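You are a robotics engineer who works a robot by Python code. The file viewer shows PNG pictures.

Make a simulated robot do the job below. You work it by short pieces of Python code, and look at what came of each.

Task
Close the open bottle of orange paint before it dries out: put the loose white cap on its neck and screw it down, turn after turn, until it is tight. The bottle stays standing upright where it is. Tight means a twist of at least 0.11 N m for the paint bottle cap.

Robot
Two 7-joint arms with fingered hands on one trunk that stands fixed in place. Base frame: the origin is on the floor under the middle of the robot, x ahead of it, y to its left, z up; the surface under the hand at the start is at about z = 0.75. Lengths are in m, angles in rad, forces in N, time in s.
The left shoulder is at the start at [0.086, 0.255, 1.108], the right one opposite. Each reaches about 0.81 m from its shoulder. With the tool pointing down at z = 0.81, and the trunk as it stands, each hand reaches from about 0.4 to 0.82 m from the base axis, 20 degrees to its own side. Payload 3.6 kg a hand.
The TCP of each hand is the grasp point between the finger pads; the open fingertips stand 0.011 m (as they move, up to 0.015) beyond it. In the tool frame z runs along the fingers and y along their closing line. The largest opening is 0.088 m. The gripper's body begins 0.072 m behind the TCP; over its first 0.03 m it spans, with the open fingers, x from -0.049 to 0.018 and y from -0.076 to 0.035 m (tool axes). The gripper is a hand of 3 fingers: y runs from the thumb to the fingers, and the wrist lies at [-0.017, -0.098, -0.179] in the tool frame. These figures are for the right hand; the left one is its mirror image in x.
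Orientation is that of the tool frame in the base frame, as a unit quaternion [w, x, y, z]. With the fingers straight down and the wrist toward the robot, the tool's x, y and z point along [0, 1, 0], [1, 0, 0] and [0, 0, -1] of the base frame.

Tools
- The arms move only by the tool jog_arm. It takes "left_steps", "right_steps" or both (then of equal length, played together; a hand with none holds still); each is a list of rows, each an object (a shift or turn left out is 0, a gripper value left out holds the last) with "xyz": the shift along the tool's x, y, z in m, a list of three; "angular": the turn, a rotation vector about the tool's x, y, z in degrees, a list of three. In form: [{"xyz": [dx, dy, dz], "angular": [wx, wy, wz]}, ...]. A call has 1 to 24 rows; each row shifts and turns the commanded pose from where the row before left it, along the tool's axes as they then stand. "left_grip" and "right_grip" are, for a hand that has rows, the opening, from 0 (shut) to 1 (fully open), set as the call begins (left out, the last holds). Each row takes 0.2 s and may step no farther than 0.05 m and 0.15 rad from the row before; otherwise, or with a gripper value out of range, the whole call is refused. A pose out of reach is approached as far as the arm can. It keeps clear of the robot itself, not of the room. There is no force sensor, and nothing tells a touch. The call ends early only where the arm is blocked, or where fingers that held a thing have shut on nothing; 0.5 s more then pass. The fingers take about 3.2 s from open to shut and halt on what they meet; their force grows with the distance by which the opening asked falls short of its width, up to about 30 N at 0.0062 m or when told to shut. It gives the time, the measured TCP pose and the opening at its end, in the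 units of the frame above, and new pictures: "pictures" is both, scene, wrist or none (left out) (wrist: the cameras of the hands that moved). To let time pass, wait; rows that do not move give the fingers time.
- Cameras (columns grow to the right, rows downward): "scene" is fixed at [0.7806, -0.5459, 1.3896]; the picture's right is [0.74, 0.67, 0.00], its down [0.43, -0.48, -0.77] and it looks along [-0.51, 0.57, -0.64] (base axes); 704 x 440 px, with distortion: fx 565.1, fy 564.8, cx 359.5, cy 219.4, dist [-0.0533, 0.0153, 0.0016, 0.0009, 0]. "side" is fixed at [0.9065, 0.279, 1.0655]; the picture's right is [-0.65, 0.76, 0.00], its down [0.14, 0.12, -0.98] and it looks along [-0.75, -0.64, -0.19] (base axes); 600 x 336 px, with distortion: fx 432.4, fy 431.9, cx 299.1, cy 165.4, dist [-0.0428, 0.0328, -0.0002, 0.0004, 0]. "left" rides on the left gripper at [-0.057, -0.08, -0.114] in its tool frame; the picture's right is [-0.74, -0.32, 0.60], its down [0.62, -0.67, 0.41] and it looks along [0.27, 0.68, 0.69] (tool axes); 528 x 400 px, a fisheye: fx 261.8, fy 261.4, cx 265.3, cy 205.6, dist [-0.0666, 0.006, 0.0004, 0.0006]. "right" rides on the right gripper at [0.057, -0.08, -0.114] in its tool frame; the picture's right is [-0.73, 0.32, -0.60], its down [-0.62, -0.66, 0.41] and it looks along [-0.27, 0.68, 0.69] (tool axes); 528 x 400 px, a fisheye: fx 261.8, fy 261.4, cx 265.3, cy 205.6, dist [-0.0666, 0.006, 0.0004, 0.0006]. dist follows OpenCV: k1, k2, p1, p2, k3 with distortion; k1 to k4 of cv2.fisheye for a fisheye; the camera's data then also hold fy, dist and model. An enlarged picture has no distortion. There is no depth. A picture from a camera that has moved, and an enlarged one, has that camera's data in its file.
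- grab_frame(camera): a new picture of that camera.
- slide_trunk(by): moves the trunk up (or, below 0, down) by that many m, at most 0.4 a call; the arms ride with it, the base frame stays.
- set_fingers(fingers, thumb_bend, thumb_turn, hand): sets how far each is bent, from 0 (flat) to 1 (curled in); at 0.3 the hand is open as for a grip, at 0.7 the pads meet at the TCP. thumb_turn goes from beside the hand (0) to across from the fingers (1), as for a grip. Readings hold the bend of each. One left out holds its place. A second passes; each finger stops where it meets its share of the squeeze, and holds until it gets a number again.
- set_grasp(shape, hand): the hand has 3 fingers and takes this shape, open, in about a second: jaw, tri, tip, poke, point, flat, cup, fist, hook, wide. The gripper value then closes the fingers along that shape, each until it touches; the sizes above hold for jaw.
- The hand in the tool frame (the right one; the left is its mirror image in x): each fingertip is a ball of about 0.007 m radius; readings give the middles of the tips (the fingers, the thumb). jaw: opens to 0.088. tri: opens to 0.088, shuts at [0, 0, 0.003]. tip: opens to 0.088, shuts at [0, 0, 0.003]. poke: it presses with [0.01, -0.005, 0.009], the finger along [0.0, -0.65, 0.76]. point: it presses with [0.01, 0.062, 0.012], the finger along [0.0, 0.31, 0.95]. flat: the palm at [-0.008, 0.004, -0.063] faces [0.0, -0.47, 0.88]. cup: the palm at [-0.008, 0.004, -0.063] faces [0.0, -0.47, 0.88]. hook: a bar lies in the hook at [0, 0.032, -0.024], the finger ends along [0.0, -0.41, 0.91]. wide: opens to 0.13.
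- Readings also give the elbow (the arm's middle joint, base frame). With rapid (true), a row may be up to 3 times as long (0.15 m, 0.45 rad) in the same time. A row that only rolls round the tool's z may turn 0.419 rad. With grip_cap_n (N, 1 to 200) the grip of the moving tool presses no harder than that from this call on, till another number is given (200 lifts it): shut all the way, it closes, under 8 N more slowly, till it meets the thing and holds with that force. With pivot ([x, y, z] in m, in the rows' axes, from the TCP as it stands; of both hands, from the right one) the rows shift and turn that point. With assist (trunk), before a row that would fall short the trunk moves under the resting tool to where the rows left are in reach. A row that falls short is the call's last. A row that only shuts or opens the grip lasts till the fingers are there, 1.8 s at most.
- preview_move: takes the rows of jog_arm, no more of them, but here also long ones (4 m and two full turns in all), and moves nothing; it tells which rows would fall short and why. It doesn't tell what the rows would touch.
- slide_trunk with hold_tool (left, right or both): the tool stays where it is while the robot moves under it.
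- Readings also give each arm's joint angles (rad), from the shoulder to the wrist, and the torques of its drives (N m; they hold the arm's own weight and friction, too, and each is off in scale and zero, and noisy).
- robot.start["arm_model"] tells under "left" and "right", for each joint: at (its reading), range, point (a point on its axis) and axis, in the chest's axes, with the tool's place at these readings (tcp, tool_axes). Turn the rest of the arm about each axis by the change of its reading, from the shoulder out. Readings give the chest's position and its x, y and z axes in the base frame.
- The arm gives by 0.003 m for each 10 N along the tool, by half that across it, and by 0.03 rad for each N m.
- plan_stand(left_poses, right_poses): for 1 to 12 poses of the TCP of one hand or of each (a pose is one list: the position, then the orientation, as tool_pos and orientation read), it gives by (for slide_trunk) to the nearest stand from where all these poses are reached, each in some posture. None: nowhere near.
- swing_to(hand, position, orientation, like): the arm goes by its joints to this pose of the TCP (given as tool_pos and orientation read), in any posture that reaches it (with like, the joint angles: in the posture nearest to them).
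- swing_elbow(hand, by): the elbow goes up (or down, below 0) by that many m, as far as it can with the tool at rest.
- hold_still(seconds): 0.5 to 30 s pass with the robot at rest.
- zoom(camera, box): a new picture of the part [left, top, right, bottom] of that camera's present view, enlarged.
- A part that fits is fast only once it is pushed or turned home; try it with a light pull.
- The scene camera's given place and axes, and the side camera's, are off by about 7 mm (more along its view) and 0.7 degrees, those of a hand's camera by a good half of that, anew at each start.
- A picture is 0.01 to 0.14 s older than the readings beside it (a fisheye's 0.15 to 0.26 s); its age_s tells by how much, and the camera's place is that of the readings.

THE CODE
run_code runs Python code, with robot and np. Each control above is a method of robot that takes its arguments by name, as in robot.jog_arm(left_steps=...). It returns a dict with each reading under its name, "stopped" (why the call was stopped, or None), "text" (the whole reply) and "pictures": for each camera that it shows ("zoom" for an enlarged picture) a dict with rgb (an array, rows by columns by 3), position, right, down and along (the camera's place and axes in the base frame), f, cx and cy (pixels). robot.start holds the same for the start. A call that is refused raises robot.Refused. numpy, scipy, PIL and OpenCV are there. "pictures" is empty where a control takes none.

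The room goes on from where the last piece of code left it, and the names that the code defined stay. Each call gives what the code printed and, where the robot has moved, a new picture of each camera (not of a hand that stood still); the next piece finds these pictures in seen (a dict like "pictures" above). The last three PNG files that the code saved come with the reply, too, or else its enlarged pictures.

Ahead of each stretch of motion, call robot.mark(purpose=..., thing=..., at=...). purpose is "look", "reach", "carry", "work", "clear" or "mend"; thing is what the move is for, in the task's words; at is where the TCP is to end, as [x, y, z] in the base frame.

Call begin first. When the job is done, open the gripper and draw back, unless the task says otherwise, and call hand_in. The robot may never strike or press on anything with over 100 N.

Request:
begin()

```text
The code runs in /workdir/runs/start0.
t: 0.0
left_tool_pos: [0.4981, 0.0032, 1.0793]
left_orientation: [-0.001, 0.707, 0.707, 0.001]
left_width: 0.0877
left_shape: jaw
left_bend: [0.3, 0.3, 0.97]
left_fingertips: [[-0.0101, 0.0505, 0.003], [0.0105, 0.0506, 0.0031], [0.0007, -0.0517, 0.0018]]
left_joint angles: [1.756, 0.152, -1.08, 1.81, 0.984, -2.018, 1.363]
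left_joint torques: [10.26, -0.17, 4.37, 0.22, -0.32, 0.23, -0.07]
left_elbow: [0.3972, 0.2747, 1.1267]
right_tool_pos: [0.4534, -0.3502, 1.079]
right_orientation: [0.0, 0.707, 0.707, 0.0]
right_width: 0.0876
right_shape: jaw
right_bend: [0.3, 0.3, 0.97]
right_fingertips: [[0.0099, 0.0514, 0.0031], [-0.01, 0.0507, 0.0037], [-0.0001, -0.051, 0.0009]]
right_joint angles: [1.216, 1.115, -0.321, 2.199, 1.285, -1.901, 0.742]
right_joint torques: [8.12, 3.89, 4.04, -0.31, -0.19, 0.47, 0.18]
right_elbow: [0.2271, -0.5313, 1.0575]
trunk travel left (down, up): [-0.252, 0.505]
chest position: [0.0698, -0.0015, 1.1112]
chest axes: [[0.9846, 0.0002, -0.1749], [0.0, 1.0, 0.0011], [0.1749, -0.0011, 0.9846]]
at 0 s; pictures: scene, right, left, side
```

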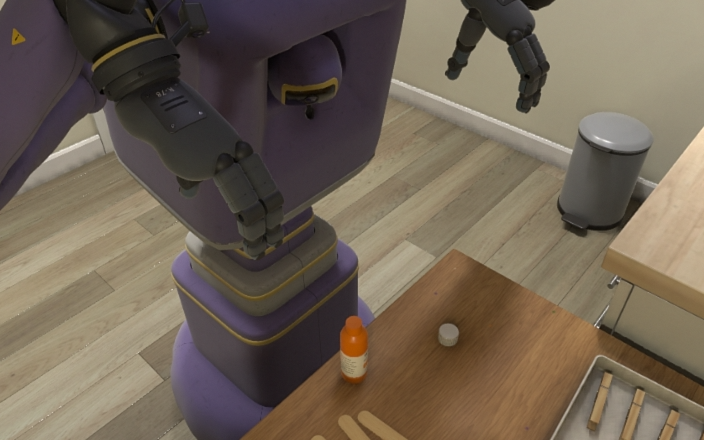

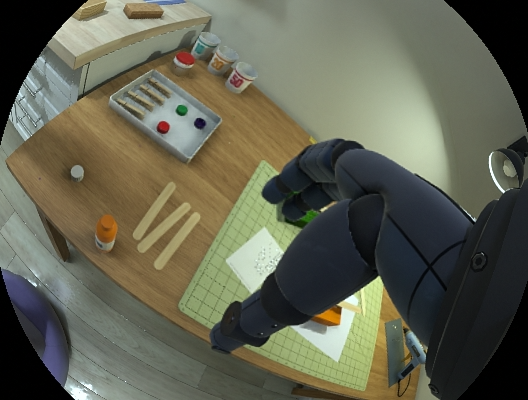

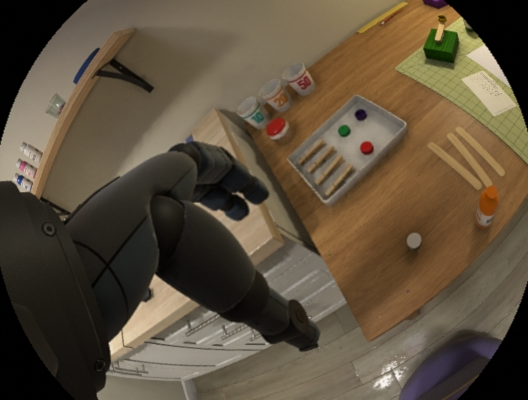

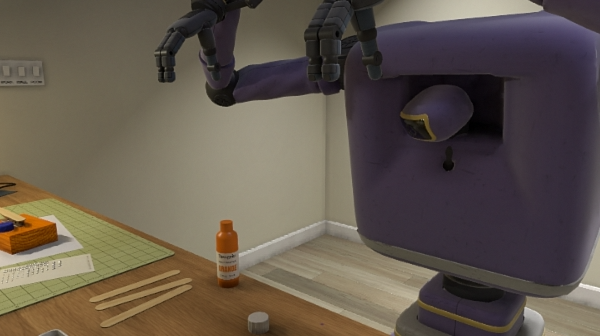

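```python
import json, cv2
from PIL import Image
print(robot.start.keys())
print(json.dumps(robot.start['arm_model'], default=lambda o: np.array(o).tolist()))
for k,p in robot.start['pictures'].items():
    print(k,{a:(b if a!='rgb' else b.shape) for a,b in p.items()})
Z={}
def zoom(cam,box,name):
    r=robot.zoom(camera=cam,box=box)
    p=r['pictures']['zoom']; Z[name]=p
    Image.fromarray(p['rgb']).save(name+'.png')
    print(name,{a:(b if a!='rgb' else b.shape) for a,b in p.items()})
    return p
zoom('scene',[314,305,394,395],'sc_b')
zoom('side',[190,210,270,300],'si_b')
zoom('side',[235,300,285,336],'si_c')
```

```text
dict_keys(['stopped', 'text', 't', 'left_tool_pos', 'left_orientation', 'left_width', 'left_shape', 'left_bend', 'left_fingertips', 'left_joint angles', 'left_joint torques', 'left_elbow', 'right_tool_pos', 'right_orientation', 'right_width', 'right_shape', 'right_bend', 'right_fingertips', 'right_joint angles', 'right_joint torques', 'right_elbow', 'trunk travel left (down, up)', 'chest position', 'chest axes', 'pictures', 'arm_model'])
{"left": {"at": [1.7558, 0.15132, -1.07984, 1.81026, 0.98524, -2.01743, 1.36258], "range": [[-1.15192, 2.96706], [-0.40143, 2.56563], [-2.56563, 2.56563], [0.03491, 2.51327], [-2.86234, 2.86234], [-2.00713, 2.00713], [-3.00197, 3.00197]], "point": [[0.0158, 0.1878, 0.0002], [0.0159, 0.2558, 0.0001], [0.1067, 0.2699, 0.0174], [0.32, 0.2774, 0.0722], [0.3304, 0.1944, 0.1205], [0.2932, 0.0216, 0.2049], [0.3336, 0.0216, 0.1676]], "axis": [[-0.0002, -1.0, 0.0011], [-0.1876, 0.0011, 0.9822], [-0.9711, -0.1507, -0.1853], [0.2351, -0.467, -0.8524], [0.1896, 0.8822, -0.431], [-0.6645, -0.2079, -0.7178], [-0.7338, 0.0001, 0.6793]], "slides": [false, false, false, false, false, false, false], "tcp": [0.4212, 0.0048, 0.0462], "tool_axes":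 [[-0.0007, 1.0, -0.0009], [0.9842, 0.0009, 0.1773], [0.1773, -0.0008, -0.9842]]}, "right": {"at": [1.21684, 1.11439, -0.32044, 2.19842, 1.28474, -1.90136, 0.74159], "range": [[-1.15192, 2.96706], [-0.40143, 2.56563], [-2.56563, 2.56563], [0.03491, 2.51327], [-2.86234, 2.86234], [-2.00713, 2.00713], [-3.00197, 3.00197]], "point": [[0.0158, -0.1854, 0.0006], [0.0158, -0.2534, 0.0007], [0.0545, -0.3374, -0.0134], [0.1621, -0.5295, -0.0231], [0.2037, -0.4893, 0.0544], [0.2499, -0.3639, 0.1976], [0.2902, -0.364, 0.1602]], "axis": [[-0.0002, -1.0, 0.0011], [-0.3431, -0.001, -0.9393], [0.4137, -0.8979, -0.1502], [-0.6922, -0.4175, 0.5887], [0.2357, 0.6402, 0.7311], [0.4591, -0.7365, 0.4969], [0.7336, -0.0011, -0.6795]], "slides": [false, false, false, false, false, false, false], "tcp": [0.3778, -0.3474, 0.0387], "tool_axes": [[-0.0001, 1.0, -0.0018], [0.9842, 0.0004, 0.1769], [0.1769, -0.0017, -0.9842]]}}
scene {'position': array([ 0.7806, -0.5459,  1.3896]), 'right': array([0.7444, 0.6677, 0.    ]), 'down': array([ 0.4283, -0.4775, -0.7672]), 'along': array([-0.5123,  0.5711, -0.6414]), 'f': 565.1, 'cx': 359.5, 'cy': 219.4, 'fy': 564.8, 'dist': array([-0.0533,  0.0153,  0.0016,  0.0009,  0.    ]), 'model': 'radial', 'age_s': 0.109, 'rgb': (440, 704, 3)}
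right {'position': array([ 0.3729, -0.2931,  1.1936]), 'right': array([ 0.3196, -0.735 ,  0.598 ]), 'down': array([-0.6647, -0.6237, -0.4114]), 'along': array([ 0.6753, -0.266 , -0.6879]), 'f': 261.8, 'cx': 265.3, 'cy': 205.6, 'fy': 261.4, 'dist': array([-0.0666,  0.006 ,  0.0004,  0.0006]), 'model': 'fisheye', 'age_s': 0.246, 'rgb': (400, 528, 3)}
left {'position': array([ 0.4172, -0.0541,  1.194 ]), 'right': array([-0.3186, -0.7339, -0.5998]), 'down': array([-0.6657,  0.6237, -0.4097]), 'along': array([ 0.6748,  0.2688, -0.6873]), 'f': 261.8, 'cx': 265.3, 'cy': 205.6, 'fy': 261.4, 'dist': array([-0.0666,  0.006 ,  0.0004,  0.0006]), 'model': 'fisheye', 'age_s': 0.19, 'rgb': (400, 528, 3)}
side {'position': array([0.9065, 0.279 , 1.0655]), 'right': array([-0.6468,  0.7627,  0.    ]), 'down': array([ 0.1423,  0.1206, -0.9825]), 'along': array([-0.7493, -0.6354, -0.1865]), 'f': 432.4, 'cx': 299.1, 'cy': 165.4, 'fy': 431.9, 'dist': array([-0.0428,  0.0328, -0.0002,  0.0004,  0.    ]), 'model': 'radial', 'age_s': 0.107, 'rgb': (336, 600, 3)}
sc_b {'position': array([ 0.7806, -0.5459,  1.3896]), 'right': array([0.7444, 0.6677, 0.    ]), 'down': array([ 0.4283, -0.4775, -0.7672]), 'along': array([-0.5123,  0.5711, -0.6414]), 'f': 2751.5, 'cx': 378.9, 'cy': -417.5, 'age_s': 0.109, 'rgb': (442, 704, 3)}
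si_b {'position': array([0.9065, 0.279 , 1.0655]), 'right': array([-0.6468,  0.7627,  0.    ]), 'down': array([ 0.1423,  0.1206, -0.9825]), 'along': array([-0.7493, -0.6354, -0.1865]), 'f': 1577.9, 'cx': 553.5, 'cy': -163.2, 'age_s': 0.107, 'rgb': (332, 600, 3)}
si_c {'position': array([0.9065, 0.279 , 1.0655]), 'right': array([-0.6468,  0.7627,  0.    ]), 'down': array([ 0.1423,  0.1206, -0.9825]), 'along': array([-0.7493, -0.6354, -0.1865]), 'f': 3910.4, 'cx': 656.1, 'cy': -1223.7, 'age_s': 0.107, 'rgb': (332, 600, 3)}
at 0 s; pictures: sc_b.png, si_b.png, si_c.png
```

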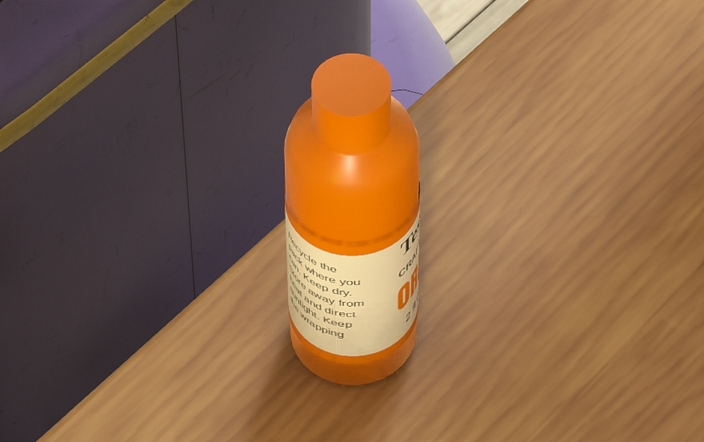

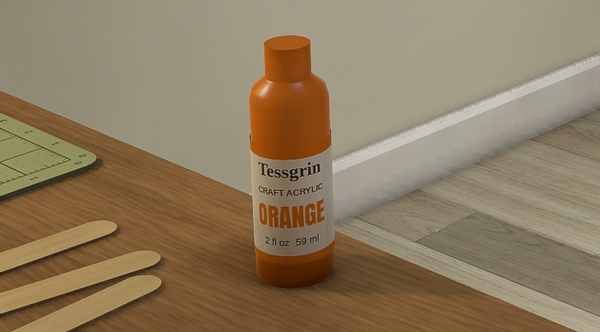

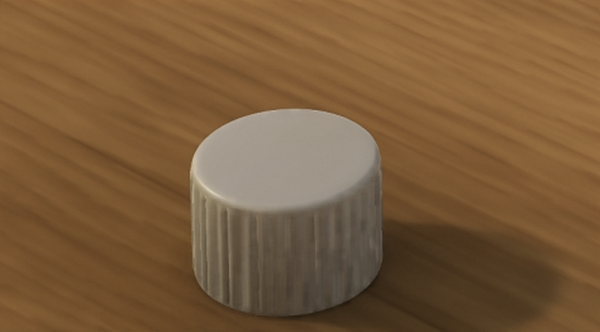

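```python
zoom('scene',[425,315,473,355],'sc_c')
zoom('right',[55,150,135,265],'r0')
zoom('left',[395,175,515,265],'l0')
```

```text
sc_c {'position': array([ 0.7806, -0.5459,  1.3896]), 'right': array([0.7444, 0.6677, 0.    ]), 'down': array([ 0.4283, -0.4775, -0.7672]), 'along': array([-0.5123,  0.5711, -0.6414]), 'f': 6173.8, 'cx': -628.8, 'cy': -1046.1, 'age_s': 0.109, 'rgb': (442, 704, 3)}
r0 {'position': array([ 0.3729, -0.2931,  1.1936]), 'right': array([ 0.3196, -0.735 ,  0.598 ]), 'down': array([-0.6647, -0.6237, -0.4114]), 'along': array([ 0.6753, -0.266 , -0.6879]), 'f': 835.8, 'cx': 978.2, 'cy': 254.5, 'age_s': 0.246, 'rgb': (528, 528, 3)}
l0 {'position': array([ 0.4172, -0.0541,  1.194 ]), 'right': array([-0.3186, -0.7339, -0.5998]), 'down': array([-0.6657,  0.6237, -0.4097]), 'along': array([ 0.6748,  0.2688, -0.6873]), 'f': 464.6, 'cx': -256.7, 'cy': 217.0, 'age_s': 0.19, 'rgb': (528, 528, 3)}
at 0 s; pictures: sc_c.png, r0.png, l0.png
```

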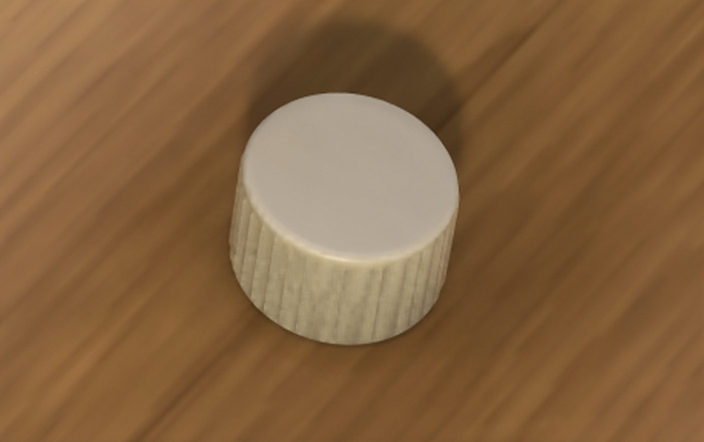

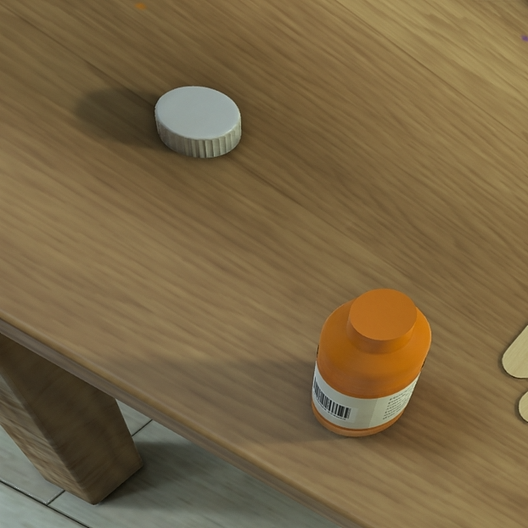

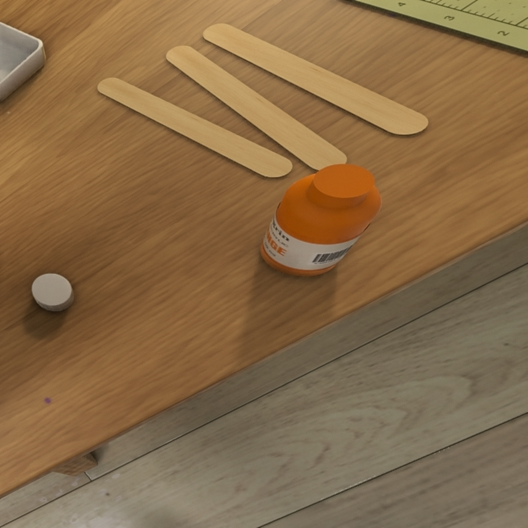

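```python
np.set_printoptions(precision=4,suppress=True)
from scipy.spatial.transform import Rotation as Rot, Slerp
def ray(p,u,v):
    d=p['along']+p['right']*(u-p['cx'])/p['f']+p['down']*(v-p['cy'])/p['f']
    return np.array(p['position']),d/np.linalg.norm(d)
def proj(p,X):
    d=np.array(X)-p['position']; z=d@p['along']
    return np.stack([p['cx']+p['f']*(d@p['right'])/z,p['cy']+p['f']*(d@p['down'])/z],-1)
def tri(obs):
    A=np.zeros((3,3));b=np.zeros(3);rs=[]
    for n,u,v in obs:
        o,d=ray(Z[n],u,v);M=np.eye(3)-np.outer(d,d);A+=M;b+=M@o;rs.append((o,d,M))
    X=np.linalg.solve(A,b)
    return X,[M@(o-X) for o,d,M in rs]
def onz(n,u,v,z):
    o,d=ray(Z[n],u,v);return o+d*(z-o[2])/d[2]
ob=[('sc_b',351.5,84),('si_b',287,43),('r0',383.5,314.5),('l0',344,181.5)]
oc=[('sc_c',350.5,177),('si_c',286.5,160),('r0',197.5,112.5),('l0',52,290)]
for o in (ob,oc):
    print(tri(o)); print(tri(o[:2])); print(tri(o[2:]))
B=tri(ob)[0];C=tri(oc)[0]
def width(n,X,u1,v1,u2,v2):
    o,d1=ray(Z[n],u1,v1);o,d2=ray(Z[n],u2,v2)
    return np.linalg.norm(X-o)*np.linalg.norm(d1-d2)
print('neck',width('sc_b',B,311.5,84,391.5,84),width('si_b',B,264,43,310,43))
print('body',width('sc_b',B-[0,0,.03],285,160,419,160),width('si_b',B-[0,0,.03],250,110,330,110))
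print('cap',width('sc_c',C,240,165,459,195),width('si_c',C,190,175,382,170))
for n,X in (('sc_b',B),('si_b',B),('sc_c',C),('si_c',C)):
    for z in (0.745,0.75,0.755):
        r=0.017 if X is B else 0.0135
        h=np.array(Z[n]['position'][:2])-X[:2];h/=np.linalg.norm(h)
        print(n,z,proj(Z[n],[X[0]+h[0]*r,X[1]+h[1]*r,z]))
```

```text
(array([ 0.4881, -0.226 ,  0.8581]), [array([-0.0055,  0.0022,  0.0044]), array([ 0.0004,  0.0015, -0.0044]), array([ 0.0023, -0.0048, -0.0001]), array([0.0027, 0.0011, 0.    ])])
(array([ 0.4844, -0.2235,  0.8564]), [array([-0.0035,  0.0017,  0.003 ]), array([ 0.0035, -0.0017, -0.003 ])])
(array([ 0.493 , -0.2292,  0.8497]), [array([ 0.0003, -0.0001,  0.0001]), array([-0.0003,  0.0001, -0.0001])])
(array([ 0.5469, -0.0977,  0.7696]), [array([-0.0061,  0.0033,  0.0048]), array([ 0.0009,  0.0028, -0.0045]), array([ 0.0029, -0.0052, -0.0011]), array([ 0.0023, -0.0009,  0.0008])])
(array([ 0.5435, -0.0933,  0.7679]), [array([-0.0042,  0.0017,  0.0029]), array([ 0.0042, -0.0017, -0.0029])])
(array([ 0.5524, -0.0996,  0.7613]), [array([ 0.0003, -0.0001,  0.0001]), array([-0.0003,  0.0001, -0.0001])])
neck 0.019614911355358745 0.019339612126677265
body 0.033798047839818435 0.03391664235757319
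cap 0.027309688240551768 0.027458656387602934
sc_b 0.745 [363.9783 436.0856]
sc_b 0.75 [363.9128 425.3735]
sc_b 0.755 [363.8466 414.5669]
si_b 0.745 [293.8098 296.8034]
si_b 0.75 [293.452  285.9838]
si_b 0.755 [293.0932 275.1343]
sc_c 0.745 [337.6034 450.0022]
sc_c 0.75 [341.5978 425.6635]
sc_c 0.755 [345.6253 401.1227]
si_c 0.745 [280.9439 330.9084]
si_c 0.75 [280.3129 298.8763]
si_c 0.755 [279.6798 266.7362]
at 0 s; pictures: none, as the robot has not moved
```

```python
zoom('scene',[430,0,570,125],'sc_lh')
zoom('scene',[110,70,320,270],'sc_rh')
zoom('side',[140,0,400,100],'si_h')
```

```text
sc_lh {'position': array([ 0.7806, -0.5459,  1.3896]), 'right': array([0.7444, 0.6677, 0.    ]), 'down': array([ 0.4283, -0.4775, -0.7672]), 'along': array([-0.5123,  0.5711, -0.6414]), 'f': 1943.2, 'cx': -136.7, 'cy': 767.3, 'age_s': 0.109, 'rgb': (442, 704, 3)}
sc_rh {'position': array([ 0.7806, -0.5459,  1.3896]), 'right': array([0.7444, 0.6677, 0.    ]), 'down': array([ 0.4283, -0.4775, -0.7672]), 'along': array([-0.5123,  0.5711, -0.6414]), 'f': 1229.1, 'cx': 670.5, 'cy': 330.5, 'age_s': 0.109, 'rgb': (442, 704, 3)}
si_h {'position': array([0.9065, 0.279 , 1.0655]), 'right': array([-0.6468,  0.7627,  0.    ]), 'down': array([ 0.1423,  0.1206, -0.9825]), 'along': array([-0.7493, -0.6354, -0.1865]), 'f': 989.4, 'cx': 367.6, 'cy': 399.6, 'age_s': 0.107, 'rgb': (332, 600, 3)}
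at 0 s; pictures: sc_lh.png, sc_rh.png, si_h.png
```

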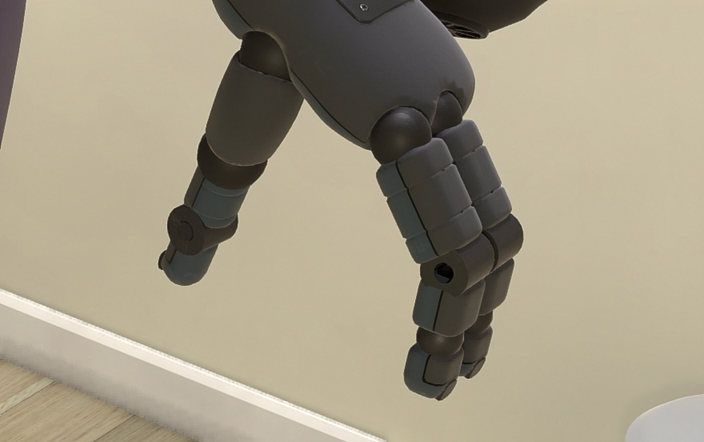

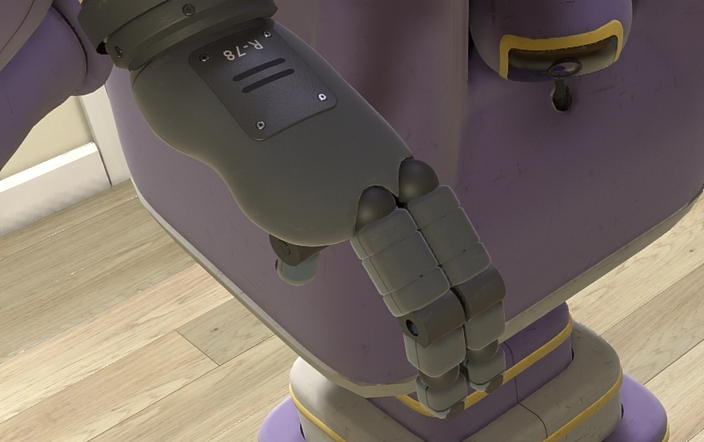

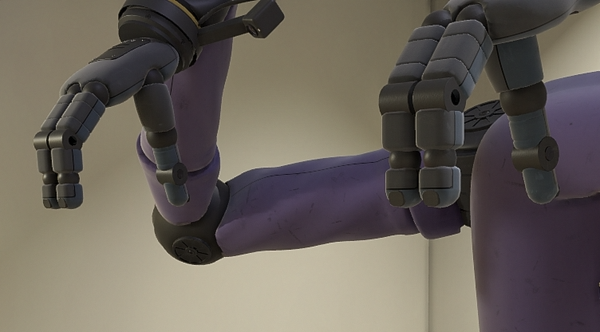

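```python
S=robot.start
def Rq(q): return Rot.from_quat([q[1],q[2],q[3],q[0]]).as_matrix()
def qR(R):
    q=Rot.from_matrix(R).as_quat(); return [q[3],q[0],q[1],q[2]]
def pose(r,h): return np.array(r[h+'_tool_pos']),Rq(r[h+'_orientation'])
def tips(r,h):
    p,R=pose(r,h); return p+np.array(r[h+'_fingertips'])@R.T
for n,h in (('sc_lh','left'),('sc_rh','right'),('si_h','left'),('si_h','right')):
    print(n,h,proj(Z[n],tips(S,h)).round(1).tolist())
zoom('scene',[300,385,420,440],'sc_s')
zoom('side',[80,235,200,330],'si_s')
zoom('right',[125,175,210,275],'r0s')
```

```text
sc_lh left [[442.9, 407.1], [474.2, 384.0], [198.8, 296.0]]
sc_rh right [[488.7, 395.6], [446.6, 423.6], [303.3, 290.6]]
si_h left [[397.3, 187.5], [433.8, 186.9], [535.5, 188.4]]
si_h right [[64.0, 196.6], [49.1, 197.8], [171.2, 195.4]]
sc_s {'position': array([ 0.7806, -0.5459,  1.3896]), 'right': array([0.7444, 0.6677, 0.    ]), 'down': array([ 0.4283, -0.4775, -0.7672]), 'along': array([-0.5123,  0.5711, -0.6414]), 'f': 3289.9, 'cx': 349.4, 'cy': -910.1, 'age_s': 0.109, 'rgb': (442, 704, 3)}
si_s {'position': array([0.9065, 0.279 , 1.0655]), 'right': array([-0.6468,  0.7627,  0.    ]), 'down': array([ 0.1423,  0.1206, -0.9825]), 'along': array([-0.7493, -0.6354, -0.1865]), 'f': 1480.8, 'cx': 850.3, 'cy': -239.7, 'age_s': 0.107, 'rgb': (332, 600, 3)}
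r0s {'position': array([ 0.3729, -0.2931,  1.1936]), 'right': array([ 0.3196, -0.735 ,  0.598 ]), 'down': array([-0.6647, -0.6237, -0.4114]), 'along': array([ 0.6753, -0.266 , -0.6879]), 'f': 1184.1, 'cx': 764.5, 'cy': 158.2, 'age_s': 0.246, 'rgb': (528, 528, 3)}
at 0 s; pictures: sc_s.png, si_s.png, r0s.png
```

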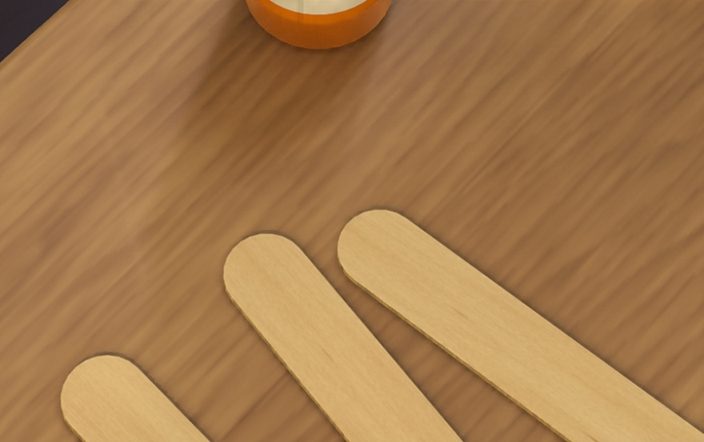

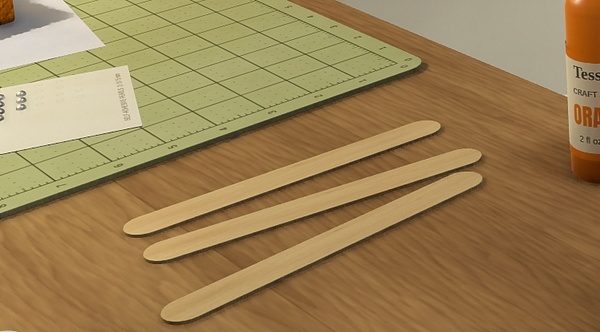

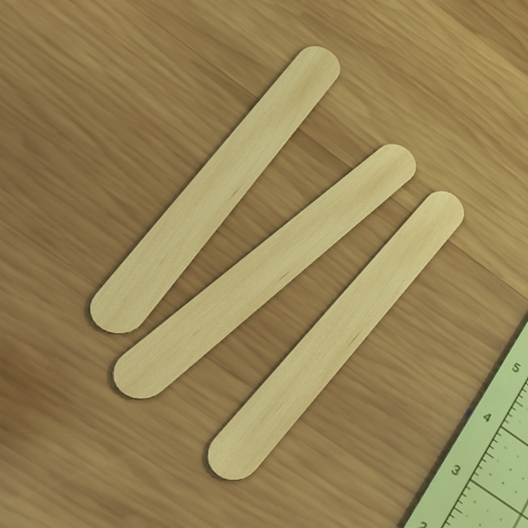

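```python
from scipy.optimize import least_squares
camof=lambda n:{'sc':'scene','si':'side'}.get(n[:2], 'right' if n[0]=='r' else 'left')
OBS={'B':list(ob),'C':list(oc),
'a1':[('sc_s',381,250),('si_s',460,181),('r0s',117,309),('l0',276,165)],
'b1':[('sc_s',267,274),('si_s',459,158),('r0s',141,374)],
'c1':[('sc_s',107,397),('si_s',419,129),('r0s',233.5,455),('l0',407,122)],
'a2':[('si_s',184,311),('r0s',317,68),('l0',110,87.5)],
'b2':[('si_s',165,252),('r0s',393,166),('l0',180,55)],
'c2':[('si_s',143,226),('r0s',442,213),('l0',218,33)]}
tl=tips(S,'left');tr=tips(S,'right')
KN=[(tl[0],'sc_lh',427,378),(tl[2],'sc_lh',185,266),(tr[0],'sc_rh',483,377),(tr[1],'sc_rh',440,403),(tr[2],'sc_rh',297,272),
(tl[0],'si_h',401,190),(tl[1],'si_h',438,190),(tl[2],'si_h',541,190),(tr[0],'si_h',68,200),(tr[2],'si_h',177,199)]
cams=['scene','side','left','right']
CAL={c:np.zeros(6) for c in cams}
def corr(p,e):
    M=np.stack([p['right'],p['down'],p['along']],1)
    M2=M@Rot.from_rotvec(e[3:]).as_matrix()
    q=dict(p);q['position']=p['position']+M@e[:3];q['right'],q['down'],q['along']=M2.T
    return q
def ba():
    names=list(OBS)
    x0=np.concatenate([np.zeros(24)]+[tri(OBS[n])[0] for n in names])
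    def res(x):
        E={c:x[6*i:6*i+6] for i,c in enumerate(cams)};r=[]
        for c in cams:
            k=1 if c in('scene','side') else .55
            r+=list(E[c]/(k*np.array([.004,.004,.007,.007,.007,.007])))
        P={n:x[24+3*i:27+3*i] for i,n in enumerate(names)}
        def one(X,n,u,v,s):
            p=corr(Z[n],E[camof(n)]);o,d=ray(p,u,v)
            w=X-o;return list((w-d*(w@d))/s)
        for k in names:
            for n,u,v in OBS[k]: r+=one(P[k],n,u,v,.0005 if k in 'BC' else .0008)
        for X,n,u,v in KN: r+=one(X,n,u,v,.0015)
        zs=np.array([P[k][2] for k in ('a1','b1','c1','a2','b2','c2')]);r+=list((zs-zs.mean())/.0003)
        return np.array(r)
    s=least_squares(res,x0)
    for i,c in enumerate(cams): CAL[c]=s.x[6*i:6*i+6]
    cov=np.linalg.inv(s.jac.T@s.jac);sd=np.sqrt(np.diag(cov))
    print('cost',s.cost,len(s.fun));print(CAL)
    P={n:s.x[24+3*i:27+3*i] for i,n in enumerate(names)}
    for i,n in enumerate(names): print(n,P[n],sd[24+3*i:27+3*i])
    return P
P=ba()
ZC=lambda n:corr(Z[n],CAL[camof(n)])
B=P['B'];C=P['C']
for n,X in (('sc_b',B),('si_b',B),('sc_c',C),('si_c',C)):
    for z in (0.745,0.75,0.755):
        r=0.016 if X is B else 0.0137
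        h=np.array(Z[n]['position'][:2])-X[:2];h/=np.linalg.norm(h)
        print(n,z,proj(ZC(n),[X[0]+h[0]*r,X[1]+h[1]*r,z]))
```

```text
cost 7.69234463929768 144
{'scene': array([ 0.0019,  0.0029, -0.0035, -0.0106,  0.0028,  0.0023]), 'side': array([-0.0015, -0.0015,  0.0013,  0.    , -0.0032,  0.0051]), 'left': array([-0.0014,  0.    , -0.0036,  0.001 , -0.0019, -0.0005]), 'right': array([-0.0003, -0.0011, -0.0027,  0.0019, -0.0011, -0.0005])}
B [ 0.4908 -0.2276  0.8558] [0.001  0.001  0.0012]
C [ 0.5502 -0.0987  0.767 ] [0.0012 0.0011 0.0016]
a1 [ 0.5446 -0.268   0.7525] [0.0012 0.0012 0.0018]
b1 [ 0.5306 -0.288   0.7525] [0.0013 0.0013 0.0018]
c1 [ 0.5247 -0.3298  0.7525] [0.0012 0.0013 0.0018]
a2 [ 0.676  -0.2602  0.7523] [0.0014 0.0013 0.0018]
b2 [ 0.6603 -0.3102  0.7524] [0.0014 0.0014 0.0018]
c2 [ 0.6563 -0.3387  0.7524] [0.0014 0.0015 0.0018]
sc_b 0.745 [354.4507 396.5245]
sc_b 0.75 [354.3432 385.8732]
sc_b 0.755 [354.2347 375.1272]
si_b 0.745 [297.0912 302.2337]
si_b 0.75 [296.6717 291.4066]
si_b 0.755 [296.251  280.5495]
sc_c 0.745 [317.2796 369.7145]
sc_c 0.75 [321.2237 345.4918]
sc_c 0.755 [325.2008 321.0664]
si_c 0.745 [290.1026 354.6338]
si_c 0.75 [289.2839 322.462 ]
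si_c 0.755 [288.4624 290.1813]
at 0 s; pictures: none, as the robot has not moved
```

```python
AM=S['arm_model']
def fk(h,q,r=S):
    m=AM[h];R=np.eye(3);t=np.zeros(3);pts=[];axs=[]
    for i in range(7):
        p=np.array(m['point'][i]);a=np.array(m['axis'][i]);a=a/np.linalg.norm(a)
        pts.append(R@p+t);axs.append(R@a)
        Ri=Rot.from_rotvec(a*(q[i]-m['at'][i])).as_matrix()
        t=R@(p-Ri@p)+t;R=R@Ri
    Rc=np.array(r['chest axes']).T;pc=np.array(r['chest position'])
    return pc+Rc@(R@np.array(m['tcp'])+t),Rc@R@np.array(m['tool_axes']).T,np.array(pts)@Rc.T+pc,np.array(axs)@Rc.T
for h in('left','right'):
    p,R,pts,axs=fk(h,S[h+'_joint angles']);print(p,R,pts)
def ik(h,p,R,q0,r=S,w=0.01):
    lo,hi=np.array(AM[h]['range']).T
    q0=np.clip(q0,lo+1e-3,hi-1e-3)
    def f(q):
        p1,R1,_,_=fk(h,q,r);return np.r_[(p1-p)*10,Rot.from_matrix(R1@R.T).as_rotvec()*2,w*(q-q0)]
    s=least_squares(f,q0,bounds=(lo,hi));return s.x,np.linalg.norm(s.fun[:6])
R0=np.array([[0,1,0],[1,0,0],[0,0,-1.]])
def Rz(d): return Rot.from_euler('z',d,degrees=True).as_matrix()
def Rdown(psi): return Rz(psi)@R0
for tgt in (np.array([B[0],B[1],0.855]),np.array([C[0],C[1],0.764])):
  for seq in (range(-60,91,15),range(-60,-241,-15)):
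    q=np.array(S['left_joint angles'])
    for psi in seq:
        q,e=ik('left',tgt,Rdown(psi),q);print(psi,q.round(2),round(e,4),fk('left',q)[2][3].round(2))
```

```text
[0.493  0.0038 1.0831] [[-0.003   1.      0.0035]
 [ 1.      0.0031  0.0005]
 [ 0.0005  0.0035 -1.0001]] [[0.0854 0.1863 1.1088]
 [0.0855 0.2543 1.1088]
 [0.1779 0.2685 1.11  ]
 [0.3975 0.2761 1.1267]
 [0.4162 0.1931 1.1723]
 [0.3945 0.0201 1.2617]
 [0.4278 0.0203 1.218 ]]
[ 0.4484 -0.3488  1.0824] [[-0.0004  1.      0.001 ]
 [ 1.      0.0004 -0.0009]
 [-0.001   0.001  -1.    ]] [[ 0.0855 -0.1869  1.1088]
 [ 0.0855 -0.2549  1.1088]
 [ 0.1211 -0.3389  1.0881]
 [ 0.2252 -0.531   1.0595]
 [ 0.2798 -0.4908  1.1285]
 [ 0.3505 -0.3655  1.2613]
 [ 0.3836 -0.3655  1.2174]]
-60 [ 1.4  -0.29 -1.37  1.1   0.95 -1.05  0.32] 0.0002 [0.36 0.14 1.02]
-45 [ 1.39 -0.31 -1.39  1.14  0.76 -1.16  0.67] 0.0 [0.36 0.13 1.01]
-30 [ 1.38 -0.36 -1.41  1.13  0.62 -1.29  0.96] 0.0 [0.35 0.12 1.01]
-15 [ 1.51 -0.4  -1.57  1.1   0.71 -1.35  1.32] 0.0448 [0.35 0.11 1.04]
0 [ 1.5  -0.4  -1.57  1.14  0.67 -1.47  1.56] 0.2095 [0.35 0.11 1.04]
15 [ 1.5  -0.4  -1.57  1.15  0.68 -1.58  1.79] 0.3871 [0.35 0.11 1.04]
30 [ 1.51 -0.4  -1.57  1.15  0.74 -1.66  2.01] 0.5663 [0.35 0.11 1.04]
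45 [ 1.52 -0.4  -1.57  1.13  0.83 -1.72  2.23] 0.7373 [0.35 0.11 1.05]
60 [ 1.55 -0.4  -1.57  1.1   0.96 -1.77  2.46] 0.8917 [0.36 0.11 1.06]
75 [ 1.57 -0.4  -1.57  1.06  1.1  -1.79  2.69] 1.0216 [0.36 0.11 1.06]
90 [ 1.59 -0.4  -1.57  1.01  1.26 -1.79  2.92] 1.1207 [0.36 0.11 1.07]
-60 [ 1.4  -0.29 -1.37  1.1   0.95 -1.05  0.32] 0.0002 [0.36 0.14 1.02]
-75 [ 1.39 -0.31 -1.31  0.99  1.14 -1.04 -0.1 ] 0.0001 [0.36 0.13 1.02]
-90 [ 1.39 -0.38 -1.22  0.8   1.32 -1.1  -0.55] 0.0001 [0.35 0.11 1.02]
-105 [ 1.57 -0.4  -1.57  0.64  1.93 -1.03 -0.94] 0.0828 [0.36 0.11 1.06]
-120 [ 1.58 -0.4  -1.57  0.62  2.02 -1.12 -1.22] 0.252 [0.36 0.11 1.06]
-135 [ 1.58 -0.4  -1.57  0.61  2.07 -1.21 -1.45] 0.4301 [0.36 0.11 1.06]
-150 [ 1.59 -0.4  -1.57  0.62  2.07 -1.31 -1.67] 0.6064 [0.36 0.11 1.07]
-165 [ 1.6  -0.4  -1.57  0.64  2.05 -1.4  -1.87] 0.7722 [0.36 0.11 1.07]
-180 [ 1.61 -0.4  -1.57  0.68  1.99 -1.48 -2.06] 0.9199 [0.36 0.11 1.07]
-195 [ 1.62 -0.4  -1.57  0.72  1.92 -1.56 -2.26] 1.0428 [0.36 0.11 1.07]
-210 [ 1.62 -0.4  -1.57  0.78  1.82 -1.63 -2.47] 1.1347 [0.36 0.11 1.08]
-225 [ 1.63 -0.4  -1.57  0.84  1.7  -1.69 -2.68] 1.1906 [0.36 0.11 1.08]
-240 [ 1.62 -0.4  -1.57  0.9   1.57 -1.74 -2.91] 1.2073 [0.36 0.11 1.08]
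-60 [ 1.25  0.04 -1.36  1.19  1.   -0.9   0.07] 0.0002 [0.36 0.24 0.97]
-45 [ 1.2   0.04 -1.34  1.27  0.73 -0.99  0.46] 0.0001 [0.36 0.24 0.95]
-30 [ 1.17  0.   -1.33  1.31  0.52 -1.14  0.78] 0.0 [0.35 0.23 0.95]
-15 [ 1.14 -0.06 -1.32  1.29  0.37 -1.29  1.04] 0.0 [0.35 0.21 0.94]
0 [ 1.13 -0.14 -1.3   1.22  0.26 -1.44  1.26] 0.0 [0.34 0.18 0.94]
15 [ 1.12 -0.23 -1.28  1.11  0.2  -1.57  1.46] 0.0 [0.33 0.16 0.94]
30 [ 1.13 -0.34 -1.25  0.93  0.15 -1.67  1.64] 0.0 [0.32 0.12 0.95]
45 [ 1.33 -0.4  -1.57  0.77  0.6  -1.67  2.  ] 0.0587 [0.34 0.11 1.  ]
60 [ 1.35 -0.4  -1.57  0.76  0.69 -1.73  2.21] 0.2297 [0.34 0.11 1.  ]
75 [ 1.37 -0.4  -1.57  0.73  0.81 -1.78  2.43] 0.3851 [0.34 0.11 1.01]
90 [ 1.39 -0.4  -1.57  0.69  0.95 -1.8   2.64] 0.5185 [0.34 0.11 1.01]
-60 [ 1.25  0.04 -1.36  1.19  1.   -0.9   0.07] 0.0002 [0.36 0.24 0.97]
-75 [ 1.25  0.   -1.3   1.06  1.25 -0.93 -0.4 ] 0.0001 [0.36 0.23 0.97]
-90 [ 1.26 -0.08 -1.22  0.86  1.43 -1.05 -0.84] 0.0001 [0.36 0.2  0.97]
-105 [ 1.31 -0.23 -1.15  0.53  1.54 -1.21 -1.28] 0.0002 [0.36 0.16 0.99]
-120 [ 1.39 -0.38 -1.15  0.19  1.63 -1.33 -1.67] 0.1138 [0.35 0.11 1.02]
-135 [ 1.41 -0.39 -1.21  0.19  1.66 -1.42 -1.87] 0.2784 [0.35 0.11 1.03]
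-150 [ 1.45 -0.4  -1.54  0.21  1.94 -1.48 -2.07] 0.4249 [0.35 0.11 1.03]
-165 [ 1.46 -0.4  -1.58  0.26  1.89 -1.55 -2.25] 0.5485 [0.35 0.11 1.03]
-180 [ 1.47 -0.4  -1.57  0.32  1.79 -1.62 -2.43] 0.6451 [0.35 0.11 1.03]
-195 [ 1.47 -0.4  -1.57  0.38  1.68 -1.68 -2.61] 0.7107 [0.35 0.11 1.03]
-210 [ 1.46 -0.4  -1.57  0.45  1.55 -1.73 -2.81] 0.7424 [0.35 0.11 1.03]
-225 [ 1.45 -0.4  -1.58  0.52  1.41 -1.77 -3.  ] 0.7385 [0.35 0.11 1.03]
-240 [ 1.51 -0.4  -1.78  0.67  1.47 -1.73 -3.  ] 0.7681 [0.35 0.11 1.04]
at 0 s; pictures: none, as the robot has not moved
```

```python
for tgt in (np.array([B[0],B[1],0.855]),np.array([C[0],C[1],0.764])):
  for seq in (range(0,181,15),range(0,-181,-15)):
    q=np.array(S['right_joint angles'])
    for psi in seq:
        q,e=ik('right',tgt,Rdown(psi),q);print(psi,q.round(2),round(e,4),fk('right',q)[2][3].round(2))
        if e>.1:break
def Rside(az,pitch):
    a=np.radians(az);t=np.radians(pitch)
    z=np.array([np.cos(a)*np.cos(t),np.sin(a)*np.cos(t),-np.sin(t)])
    y=np.array([-np.sin(a),np.cos(a),0]);return np.stack([np.cross(y,z),y,z],1)
print('left hold')
for pitch in (0,15,30):
  for az in (-45,-60,-75,-90,-105):
    q,e=ik('left',np.array([B[0],B[1],0.795]),Rside(az,pitch),np.array([1.0,-.2,-1,1,0,0,0]))
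    q,e=ik('left',np.array([B[0],B[1],0.795]),Rside(az,pitch),q)
    print(pitch,az,q.round(2),round(e,4),fk('left',q)[2][[3,5]].round(2).tolist())
```

```text
0 [ 0.82  0.83 -0.75  2.23  0.57 -1.59  0.96] 0.0001 [ 0.24 -0.47  0.94]
15 [ 0.81  0.9  -0.73  2.2   0.73 -1.4   0.7 ] 0.0 [ 0.23 -0.49  0.95]
30 [ 0.82  0.95 -0.72  2.14  0.93 -1.26  0.4 ] 0.0 [ 0.22 -0.5   0.96]
45 [ 0.84  0.95 -0.71  2.06  1.14 -1.19  0.05] 0.0 [ 0.22 -0.5   0.97]
60 [ 0.88  0.93 -0.7   1.96  1.35 -1.22 -0.3 ] 0.0 [ 0.23 -0.49  0.97]
75 [ 0.92  0.88 -0.71  1.84  1.5  -1.32 -0.62] 0.0 [ 0.25 -0.48  0.97]
90 [ 0.98  0.82 -0.73  1.73  1.61 -1.45 -0.9 ] 0.0 [ 0.27 -0.47  0.97]
105 [ 1.04  0.75 -0.76  1.61  1.68 -1.6  -1.15] 0.0 [ 0.28 -0.45  0.97]
120 [ 1.11  0.68 -0.81  1.51  1.71 -1.75 -1.37] 0.0 [ 0.3  -0.43  0.97]
135 [ 1.17  0.62 -0.86  1.42  1.72 -1.89 -1.59] 0.0 [ 0.32 -0.42  0.98]
150 [ 1.23  0.56 -0.93  1.36  1.71 -2.01 -1.81] 0.0 [ 0.33 -0.4   0.99]
165 [ 1.37  0.56 -1.19  1.32  1.79 -2.01 -2.04] 0.0001 [ 0.35 -0.4   1.02]
180 [ 1.5   0.54 -1.4   1.32  1.83 -2.01 -2.27] 0.0 [ 0.36 -0.39  1.04]
0 [ 0.82  0.83 -0.75  2.23  0.57 -1.59  0.96] 0.0001 [ 0.24 -0.47  0.94]
-15 [ 0.83  0.73 -0.77  2.23  0.43 -1.8   1.16] 0.0 [ 0.25 -0.45  0.93]
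-30 [ 0.85  0.63 -0.79  2.19  0.33 -2.    1.35] 0.0 [ 0.27 -0.42  0.92]
-45 [ 1.27  0.73 -1.28  2.13  0.64 -2.01  1.93] 0.0002 [ 0.31 -0.44  1.  ]
-60 [ 1.51  0.67 -1.55  2.04  0.89 -2.01  2.32] 0.0001 [ 0.34 -0.43  1.05]
-75 [ 1.63  0.6  -1.68  1.93  1.11 -2.01  2.6 ] 0.0001 [ 0.36 -0.41  1.08]
-90 [ 1.69  0.55 -1.74  1.82  1.29 -2.01  2.83] 0.0 [ 0.37 -0.39  1.09]
-105 [ 1.71  0.51 -1.76  1.69  1.44 -2.01  3.  ] 0.0382 [ 0.37 -0.38  1.09]
-120 [ 2.21  0.15 -2.57  1.57  2.16 -1.42  3.  ] 0.0428 [ 0.37 -0.29  1.23]
-135 [ 2.15  0.17 -2.57  1.39  2.32 -1.52  3.  ] 0.2241 [ 0.38 -0.29  1.21]
0 [ 0.91  0.41 -1.04  1.77  0.28 -1.46  1.03] 0.0001 [ 0.3  -0.35  0.9 ]
15 [ 0.93  0.48 -1.05  1.77  0.43 -1.29  0.8 ] 0.0 [ 0.29 -0.38  0.91]
30 [ 0.97  0.53 -1.07  1.74  0.63 -1.13  0.52] 0.0 [ 0.3  -0.39  0.92]
45 [ 1.01  0.55 -1.09  1.67  0.87 -1.02  0.17] 0.0001 [ 0.3  -0.4   0.93]
60 [ 1.05  0.54 -1.08  1.57  1.12 -1.01 -0.22] 0.0001 [ 0.31 -0.39  0.94]
75 [ 1.07  0.5  -1.06  1.45  1.34 -1.08 -0.61] 0.0001 [ 0.32 -0.38  0.94]
90 [ 1.11  0.44 -1.05  1.3   1.49 -1.21 -0.96] 0.0001 [ 0.33 -0.36  0.95]
105 [ 1.16  0.36 -1.05  1.14  1.58 -1.36 -1.26] 0.0001 [ 0.35 -0.34  0.96]
120 [ 1.22  0.26 -1.08  0.96  1.62 -1.51 -1.55] 0.0001 [ 0.36 -0.31  0.97]
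135 [ 1.29  0.16 -1.12  0.76  1.62 -1.66 -1.83] 0.0001 [ 0.37 -0.28  0.98]
150 [ 1.36  0.03 -1.18  0.53  1.59 -1.78 -2.14] 0.0001 [ 0.38 -0.24  1.  ]
165 [ 1.43 -0.16 -1.26  0.2   1.52 -1.86 -2.52] 0.0192 [ 0.38 -0.18  1.02]
180 [ 1.43 -0.2  -1.33  0.19  1.46 -1.91 -2.73] 0.0607 [ 0.37 -0.17  1.02]
0 [ 0.91  0.41 -1.04  1.77  0.28 -1.46  1.03] 0.0001 [ 0.3  -0.35  0.9 ]
-15 [ 0.89  0.32 -1.03  1.73  0.16 -1.64  1.23] 0.0 [ 0.3  -0.33  0.89]
-30 [ 0.89  0.23 -1.01  1.66  0.07 -1.79  1.41] 0.0 [ 0.3  -0.3   0.89]
-45 [ 0.89  0.13 -0.97  1.55 -0.   -1.93  1.58] 0.0 [ 0.3  -0.27  0.89]
-60 [ 0.78 -0.08 -0.72  1.42 -0.34 -2.01  1.55] 0.0001 [ 0.28 -0.21  0.87]
-75 [ 0.74 -0.29 -0.46  1.28 -0.67 -2.01  1.58] 0.0001 [ 0.27 -0.15  0.87]
-90 [ 0.79 -0.4  -0.28  1.12 -0.81 -2.01  1.75] 0.069 [ 0.27 -0.13  0.89]
-105 [ 1.14 -0.4  -0.29  0.51 -0.47 -2.01  2.23] 0.2524 [ 0.33 -0.13  0.97]
left hold
0 -45 [ 0.74 -0.4  -1.57  0.87  2.09  1.25  0.26] 0.0713 [[0.23, 0.11, 0.88], [0.3, -0.16, 0.78]]
0 -60 [ 0.36 -0.4  -0.89  1.03  1.3   0.57  0.21] 0.0 [[0.16, 0.11, 0.84], [0.32, -0.12, 0.78]]
0 -75 [ 0.32 -0.38 -0.69  1.12  0.68  0.14  0.7 ] 0.0 [[0.15, 0.12, 0.83], [0.35, -0.08, 0.78]]
0 -90 [ 0.62 -0.15 -1.06  1.09  0.83  0.14  1.07] 0.0 [[0.23, 0.18, 0.84], [0.39, -0.05, 0.78]]
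0 -105 [ 0.97 -0.09 -1.53  0.92  0.68  0.36  1.75] 0.0 [[0.31, 0.2, 0.9], [0.44, -0.03, 0.78]]
15 -45 [ 0.7  -0.4  -1.42  1.01  2.24  1.25 -0.15] 0.0 [[0.23, 0.11, 0.87], [0.3, -0.17, 0.83]]
15 -60 [ 0.34 -0.4  -0.89  1.21  1.92  0.61 -0.58] 0.0 [[0.15, 0.11, 0.84], [0.32, -0.12, 0.83]]
15 -75 [ 0.28 -0.4  -0.68  1.3  -0.51 -0.29  1.7 ] 0.0 [[0.14, 0.12, 0.83], [0.35, -0.08, 0.83]]
15 -90 [ 0.38 -0.35 -0.61  1.27  0.55 -0.37  0.68] 0.0 [[0.17, 0.13, 0.83], [0.39, -0.05, 0.83]]
15 -105 [ 0.59 -0.24 -0.72  1.13  1.15 -0.49  0.33] 0.0 [[0.23, 0.16, 0.85], [0.44, -0.03, 0.83]]
30 -45 [ 0.92 -0.4  -1.57  1.1   2.73  1.44 -0.33] 0.0119 [[0.27, 0.11, 0.91], [0.31, -0.18, 0.87]]
30 -60 [ 0.43 -0.4  -0.96  1.28 -0.84 -0.9   2.16] 0.0 [[0.17, 0.11, 0.84], [0.32, -0.14, 0.87]]
30 -75 [ 0.35 -0.4  -0.76  1.37 -0.47 -0.65  1.57] 0.0 [[0.16, 0.11, 0.84], [0.35, -0.1, 0.87]]
30 -90 [ 0.39 -0.4  -0.62  1.36  0.11 -0.64  0.92] 0.0 [[0.17, 0.12, 0.84], [0.39, -0.06, 0.87]]
30 -105 [ 0.6  -0.27 -0.71  1.25  0.62 -0.68  0.66] 0.0 [[0.23, 0.15, 0.85], [0.44, -0.04, 0.87]]
at 0 s; pictures: none, as the robot has not moved
```

```python
def ray_raw(p,u,v,cam):
    p=corr(p,CAL[cam]);K=np.array([[p['f'],0,p['cx']],[0,p['fy'],p['cy']],[0,0,1]])
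    pt=np.array([[[u,v]]],float)
    xy=(cv2.fisheye.undistortPoints(pt,K,np.array(p['dist'])) if p['model']=='fisheye' else cv2.undistortPoints(pt,K,np.array(p['dist'])))[0,0]
    d=p['along']+p['right']*xy[0]+p['down']*xy[1];return p['position'],d/np.linalg.norm(d)
def tri_rays(rs):
    A=np.zeros((3,3));b=np.zeros(3)
    for o,d in rs: M=np.eye(3)-np.outer(d,d);A+=M;b+=M@o
    return np.linalg.solve(A,b)
SP=S['pictures']
print('counter corner',tri_rays([ray_raw(SP['scene'],608,248,'scene'),ray_raw(SP['right'],45,45,'right')]))
print('table corner',tri_rays([ray_raw(SP['scene'],455,249,'scene'),ray_raw(SP['right'],6,160,'right')]))
CMD={h:pose(S,h) for h in('left','right')}
def rows_from(h,poses):
    p,R=CMD[h];rows=[]
    for p1,R1 in poses:
        rows.append({'xyz':(R.T@(p1-p)).tolist(),'angular':np.degrees(Rot.from_matrix(R.T@R1).as_rotvec()).tolist()});p,R=p1,R1
    return rows
def ease(n,a=0.25):
    t=np.linspace(0,1,2001);v=np.minimum(1,np.minimum(t,1-t)/a);s=np.cumsum(v);s/=s[-1]
    return np.interp(np.arange(1,n+1)/n,t,s)
def bez(ps,s):
    ps=[np.array(x,float) for x in ps]
    while len(ps)>1: ps=[a*(1-s)+b*s for a,b in zip(ps,ps[1:])]
    return ps[0]
def path(h,ctrl,R1,n,ss=None):
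    p,R=CMD[h];rv=Rot.from_matrix(R.T@R1).as_rotvec()
    return [(bez([p]+list(ctrl),s),R@Rot.from_rotvec(rv*s).as_matrix()) for s in (ease(n) if ss is None else ss)]
LOG=[]
def report(r,hs=('left','right')):
    print('t',r['t'],'stopped',r['stopped'],'chest',r['chest position'])
    for h in hs:
        p,R=pose(r,h);print(h,'pos',p,'err mm',((p-CMD[h][0])*1e3).round(1),'rot err deg',np.degrees(Rot.from_matrix(R@CMD[h][1].T).as_rotvec()).round(2),'w',r[h+'_width'],'bend',r[h+'_bend'])
        print('   tips',r[h+'_fingertips'],'\n   q',r[h+'_joint angles'],'tau',r[h+'_joint torques'],'elbow',r[h+'_elbow'])
def go(left=None,right=None,preview=False,quiet=False,**kw):
    global LAST
    a={}
    if left is not None:a['left_steps']=rows_from('left',left)
    if right is not None:a['right_steps']=rows_from('right',right)
    if preview:
        print(robot.preview_move(**a)['text']);return
    r=robot.jog_arm(**a,**kw)
    if left is not None:CMD['left']=left[-1]
    if right is not None:CMD['right']=right[-1]
    LAST=r;LOG.append(r)
    if not quiet: report(r)
    return r
PSI0=135
pr=path('right',[[0.52,-0.20,1.05],[C[0],C[1],0.95],[C[0],C[1],0.815]],Rdown(PSI0),22)
RL=Rside(-90,12)
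pl=path('left',[[0.48,0.04,1.0],[0.48,0.02,0.88]],RL,22)
go(left=pl,right=pr,preview=True)
go(left=pl[1::2]+[(np.array([B[0],B[1]+0.08,0.815]),RL),(np.array([B[0],B[1]+0.003,0.797]),RL)]+[(np.array([B[0],B[1]+0.003,0.797]),RL)]*7,
   right=pr[1::2]+[(np.array([C[0],C[1]-.05,0.9]),Rdown(135)),(np.array([B[0],B[1],0.88]),Rdown(135))]+[(np.array([B[0],B[1],0.86]),Rdown(a)) for a in (135,105,75,45,15,-15,-30)],preview=True)
```

```text
counter corner [0.6501 0.1876 0.8288]
table corner [0.4537 0.0587 0.749 ]
every row is in reach
left fingertips at the last pose, as now bent (base frame): [[0.529, 0.015, 0.891], [0.528, 0.019, 0.871], [0.427, 0.019, 0.881]]
right fingertips at the last pose, as now bent (base frame): [[0.505, -0.068, 0.814], [0.519, -0.054, 0.814], [0.584, -0.133, 0.816]]
every row is in reach
left fingertips at the last pose, as now bent (base frame): [[0.54, -0.23, 0.808], [0.54, -0.226, 0.788], [0.438, -0.226, 0.799]]
right fingertips at the last pose, as now bent (base frame): [[0.538, -0.243, 0.859], [0.528, -0.261, 0.859], [0.445, -0.201, 0.861]]
at 0 s; pictures: scene, side
```

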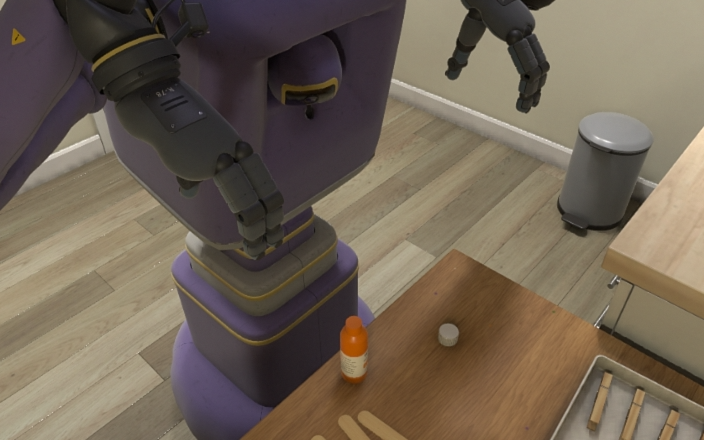

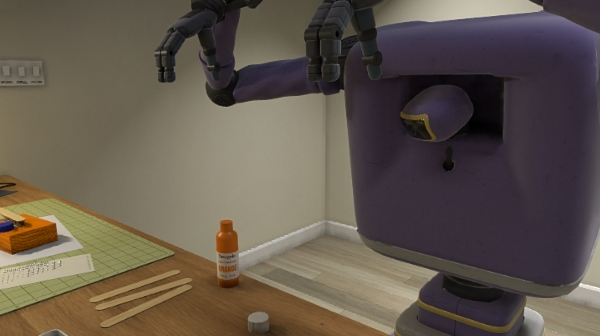

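```python
robot.mark(purpose="reach",thing="white cap",at=[float(C[0]),float(C[1]),0.767])
pr=path('right',[[0.52,-0.20,1.05],[C[0],C[1],0.95],[C[0],C[1],0.805]],Rdown(PSI0),22)
r=go(left=pl,right=pr,right_grip=0.58,left_grip=0.78)
```

```text
t 5.5 stopped None chest [0.07, 0.0003, 1.1099]
left pos [0.4772 0.0193 0.8819] err mm [-2.8 -0.7  1.9] rot err deg [ 0.11 -0.06  0.05] w 0.0693 bend [0.39, 0.39, 0.98]
   tips [[-0.0095, 0.041, 0.004], [0.0102, 0.0415, 0.0041], [0.0001, -0.0434, 0.0036]] 
   q [0.62, 0.691, -0.944, 2.065, 0.387, -0.332, 1.822] tau [6.87, 2.77, 3.54, 3.3, 0.02, 0.57, -0.05] elbow [0.2121, 0.4339, 0.8838]
right pos [ 0.5495 -0.098   0.8057] err mm [-0.7  0.7  0.7] rot err deg [-0.09  0.21 -0.08] w 0.0499 bend [0.47, 0.48, 1.0]
   tips [[0.0101, 0.0309, 0.0045], [-0.0091, 0.0317, 0.0042], [0.0007, -0.034, 0.0015]] 
   q [1.307, 0.208, -1.047, 0.922, 1.618, -1.733, -1.702] tau [14.97, -0.44, 4.2, 3.39, 0.61, -0.1, 0.24] elbow [0.3725, -0.2922, 0.9918]
at 6 s; pictures: scene, right, left, side
```

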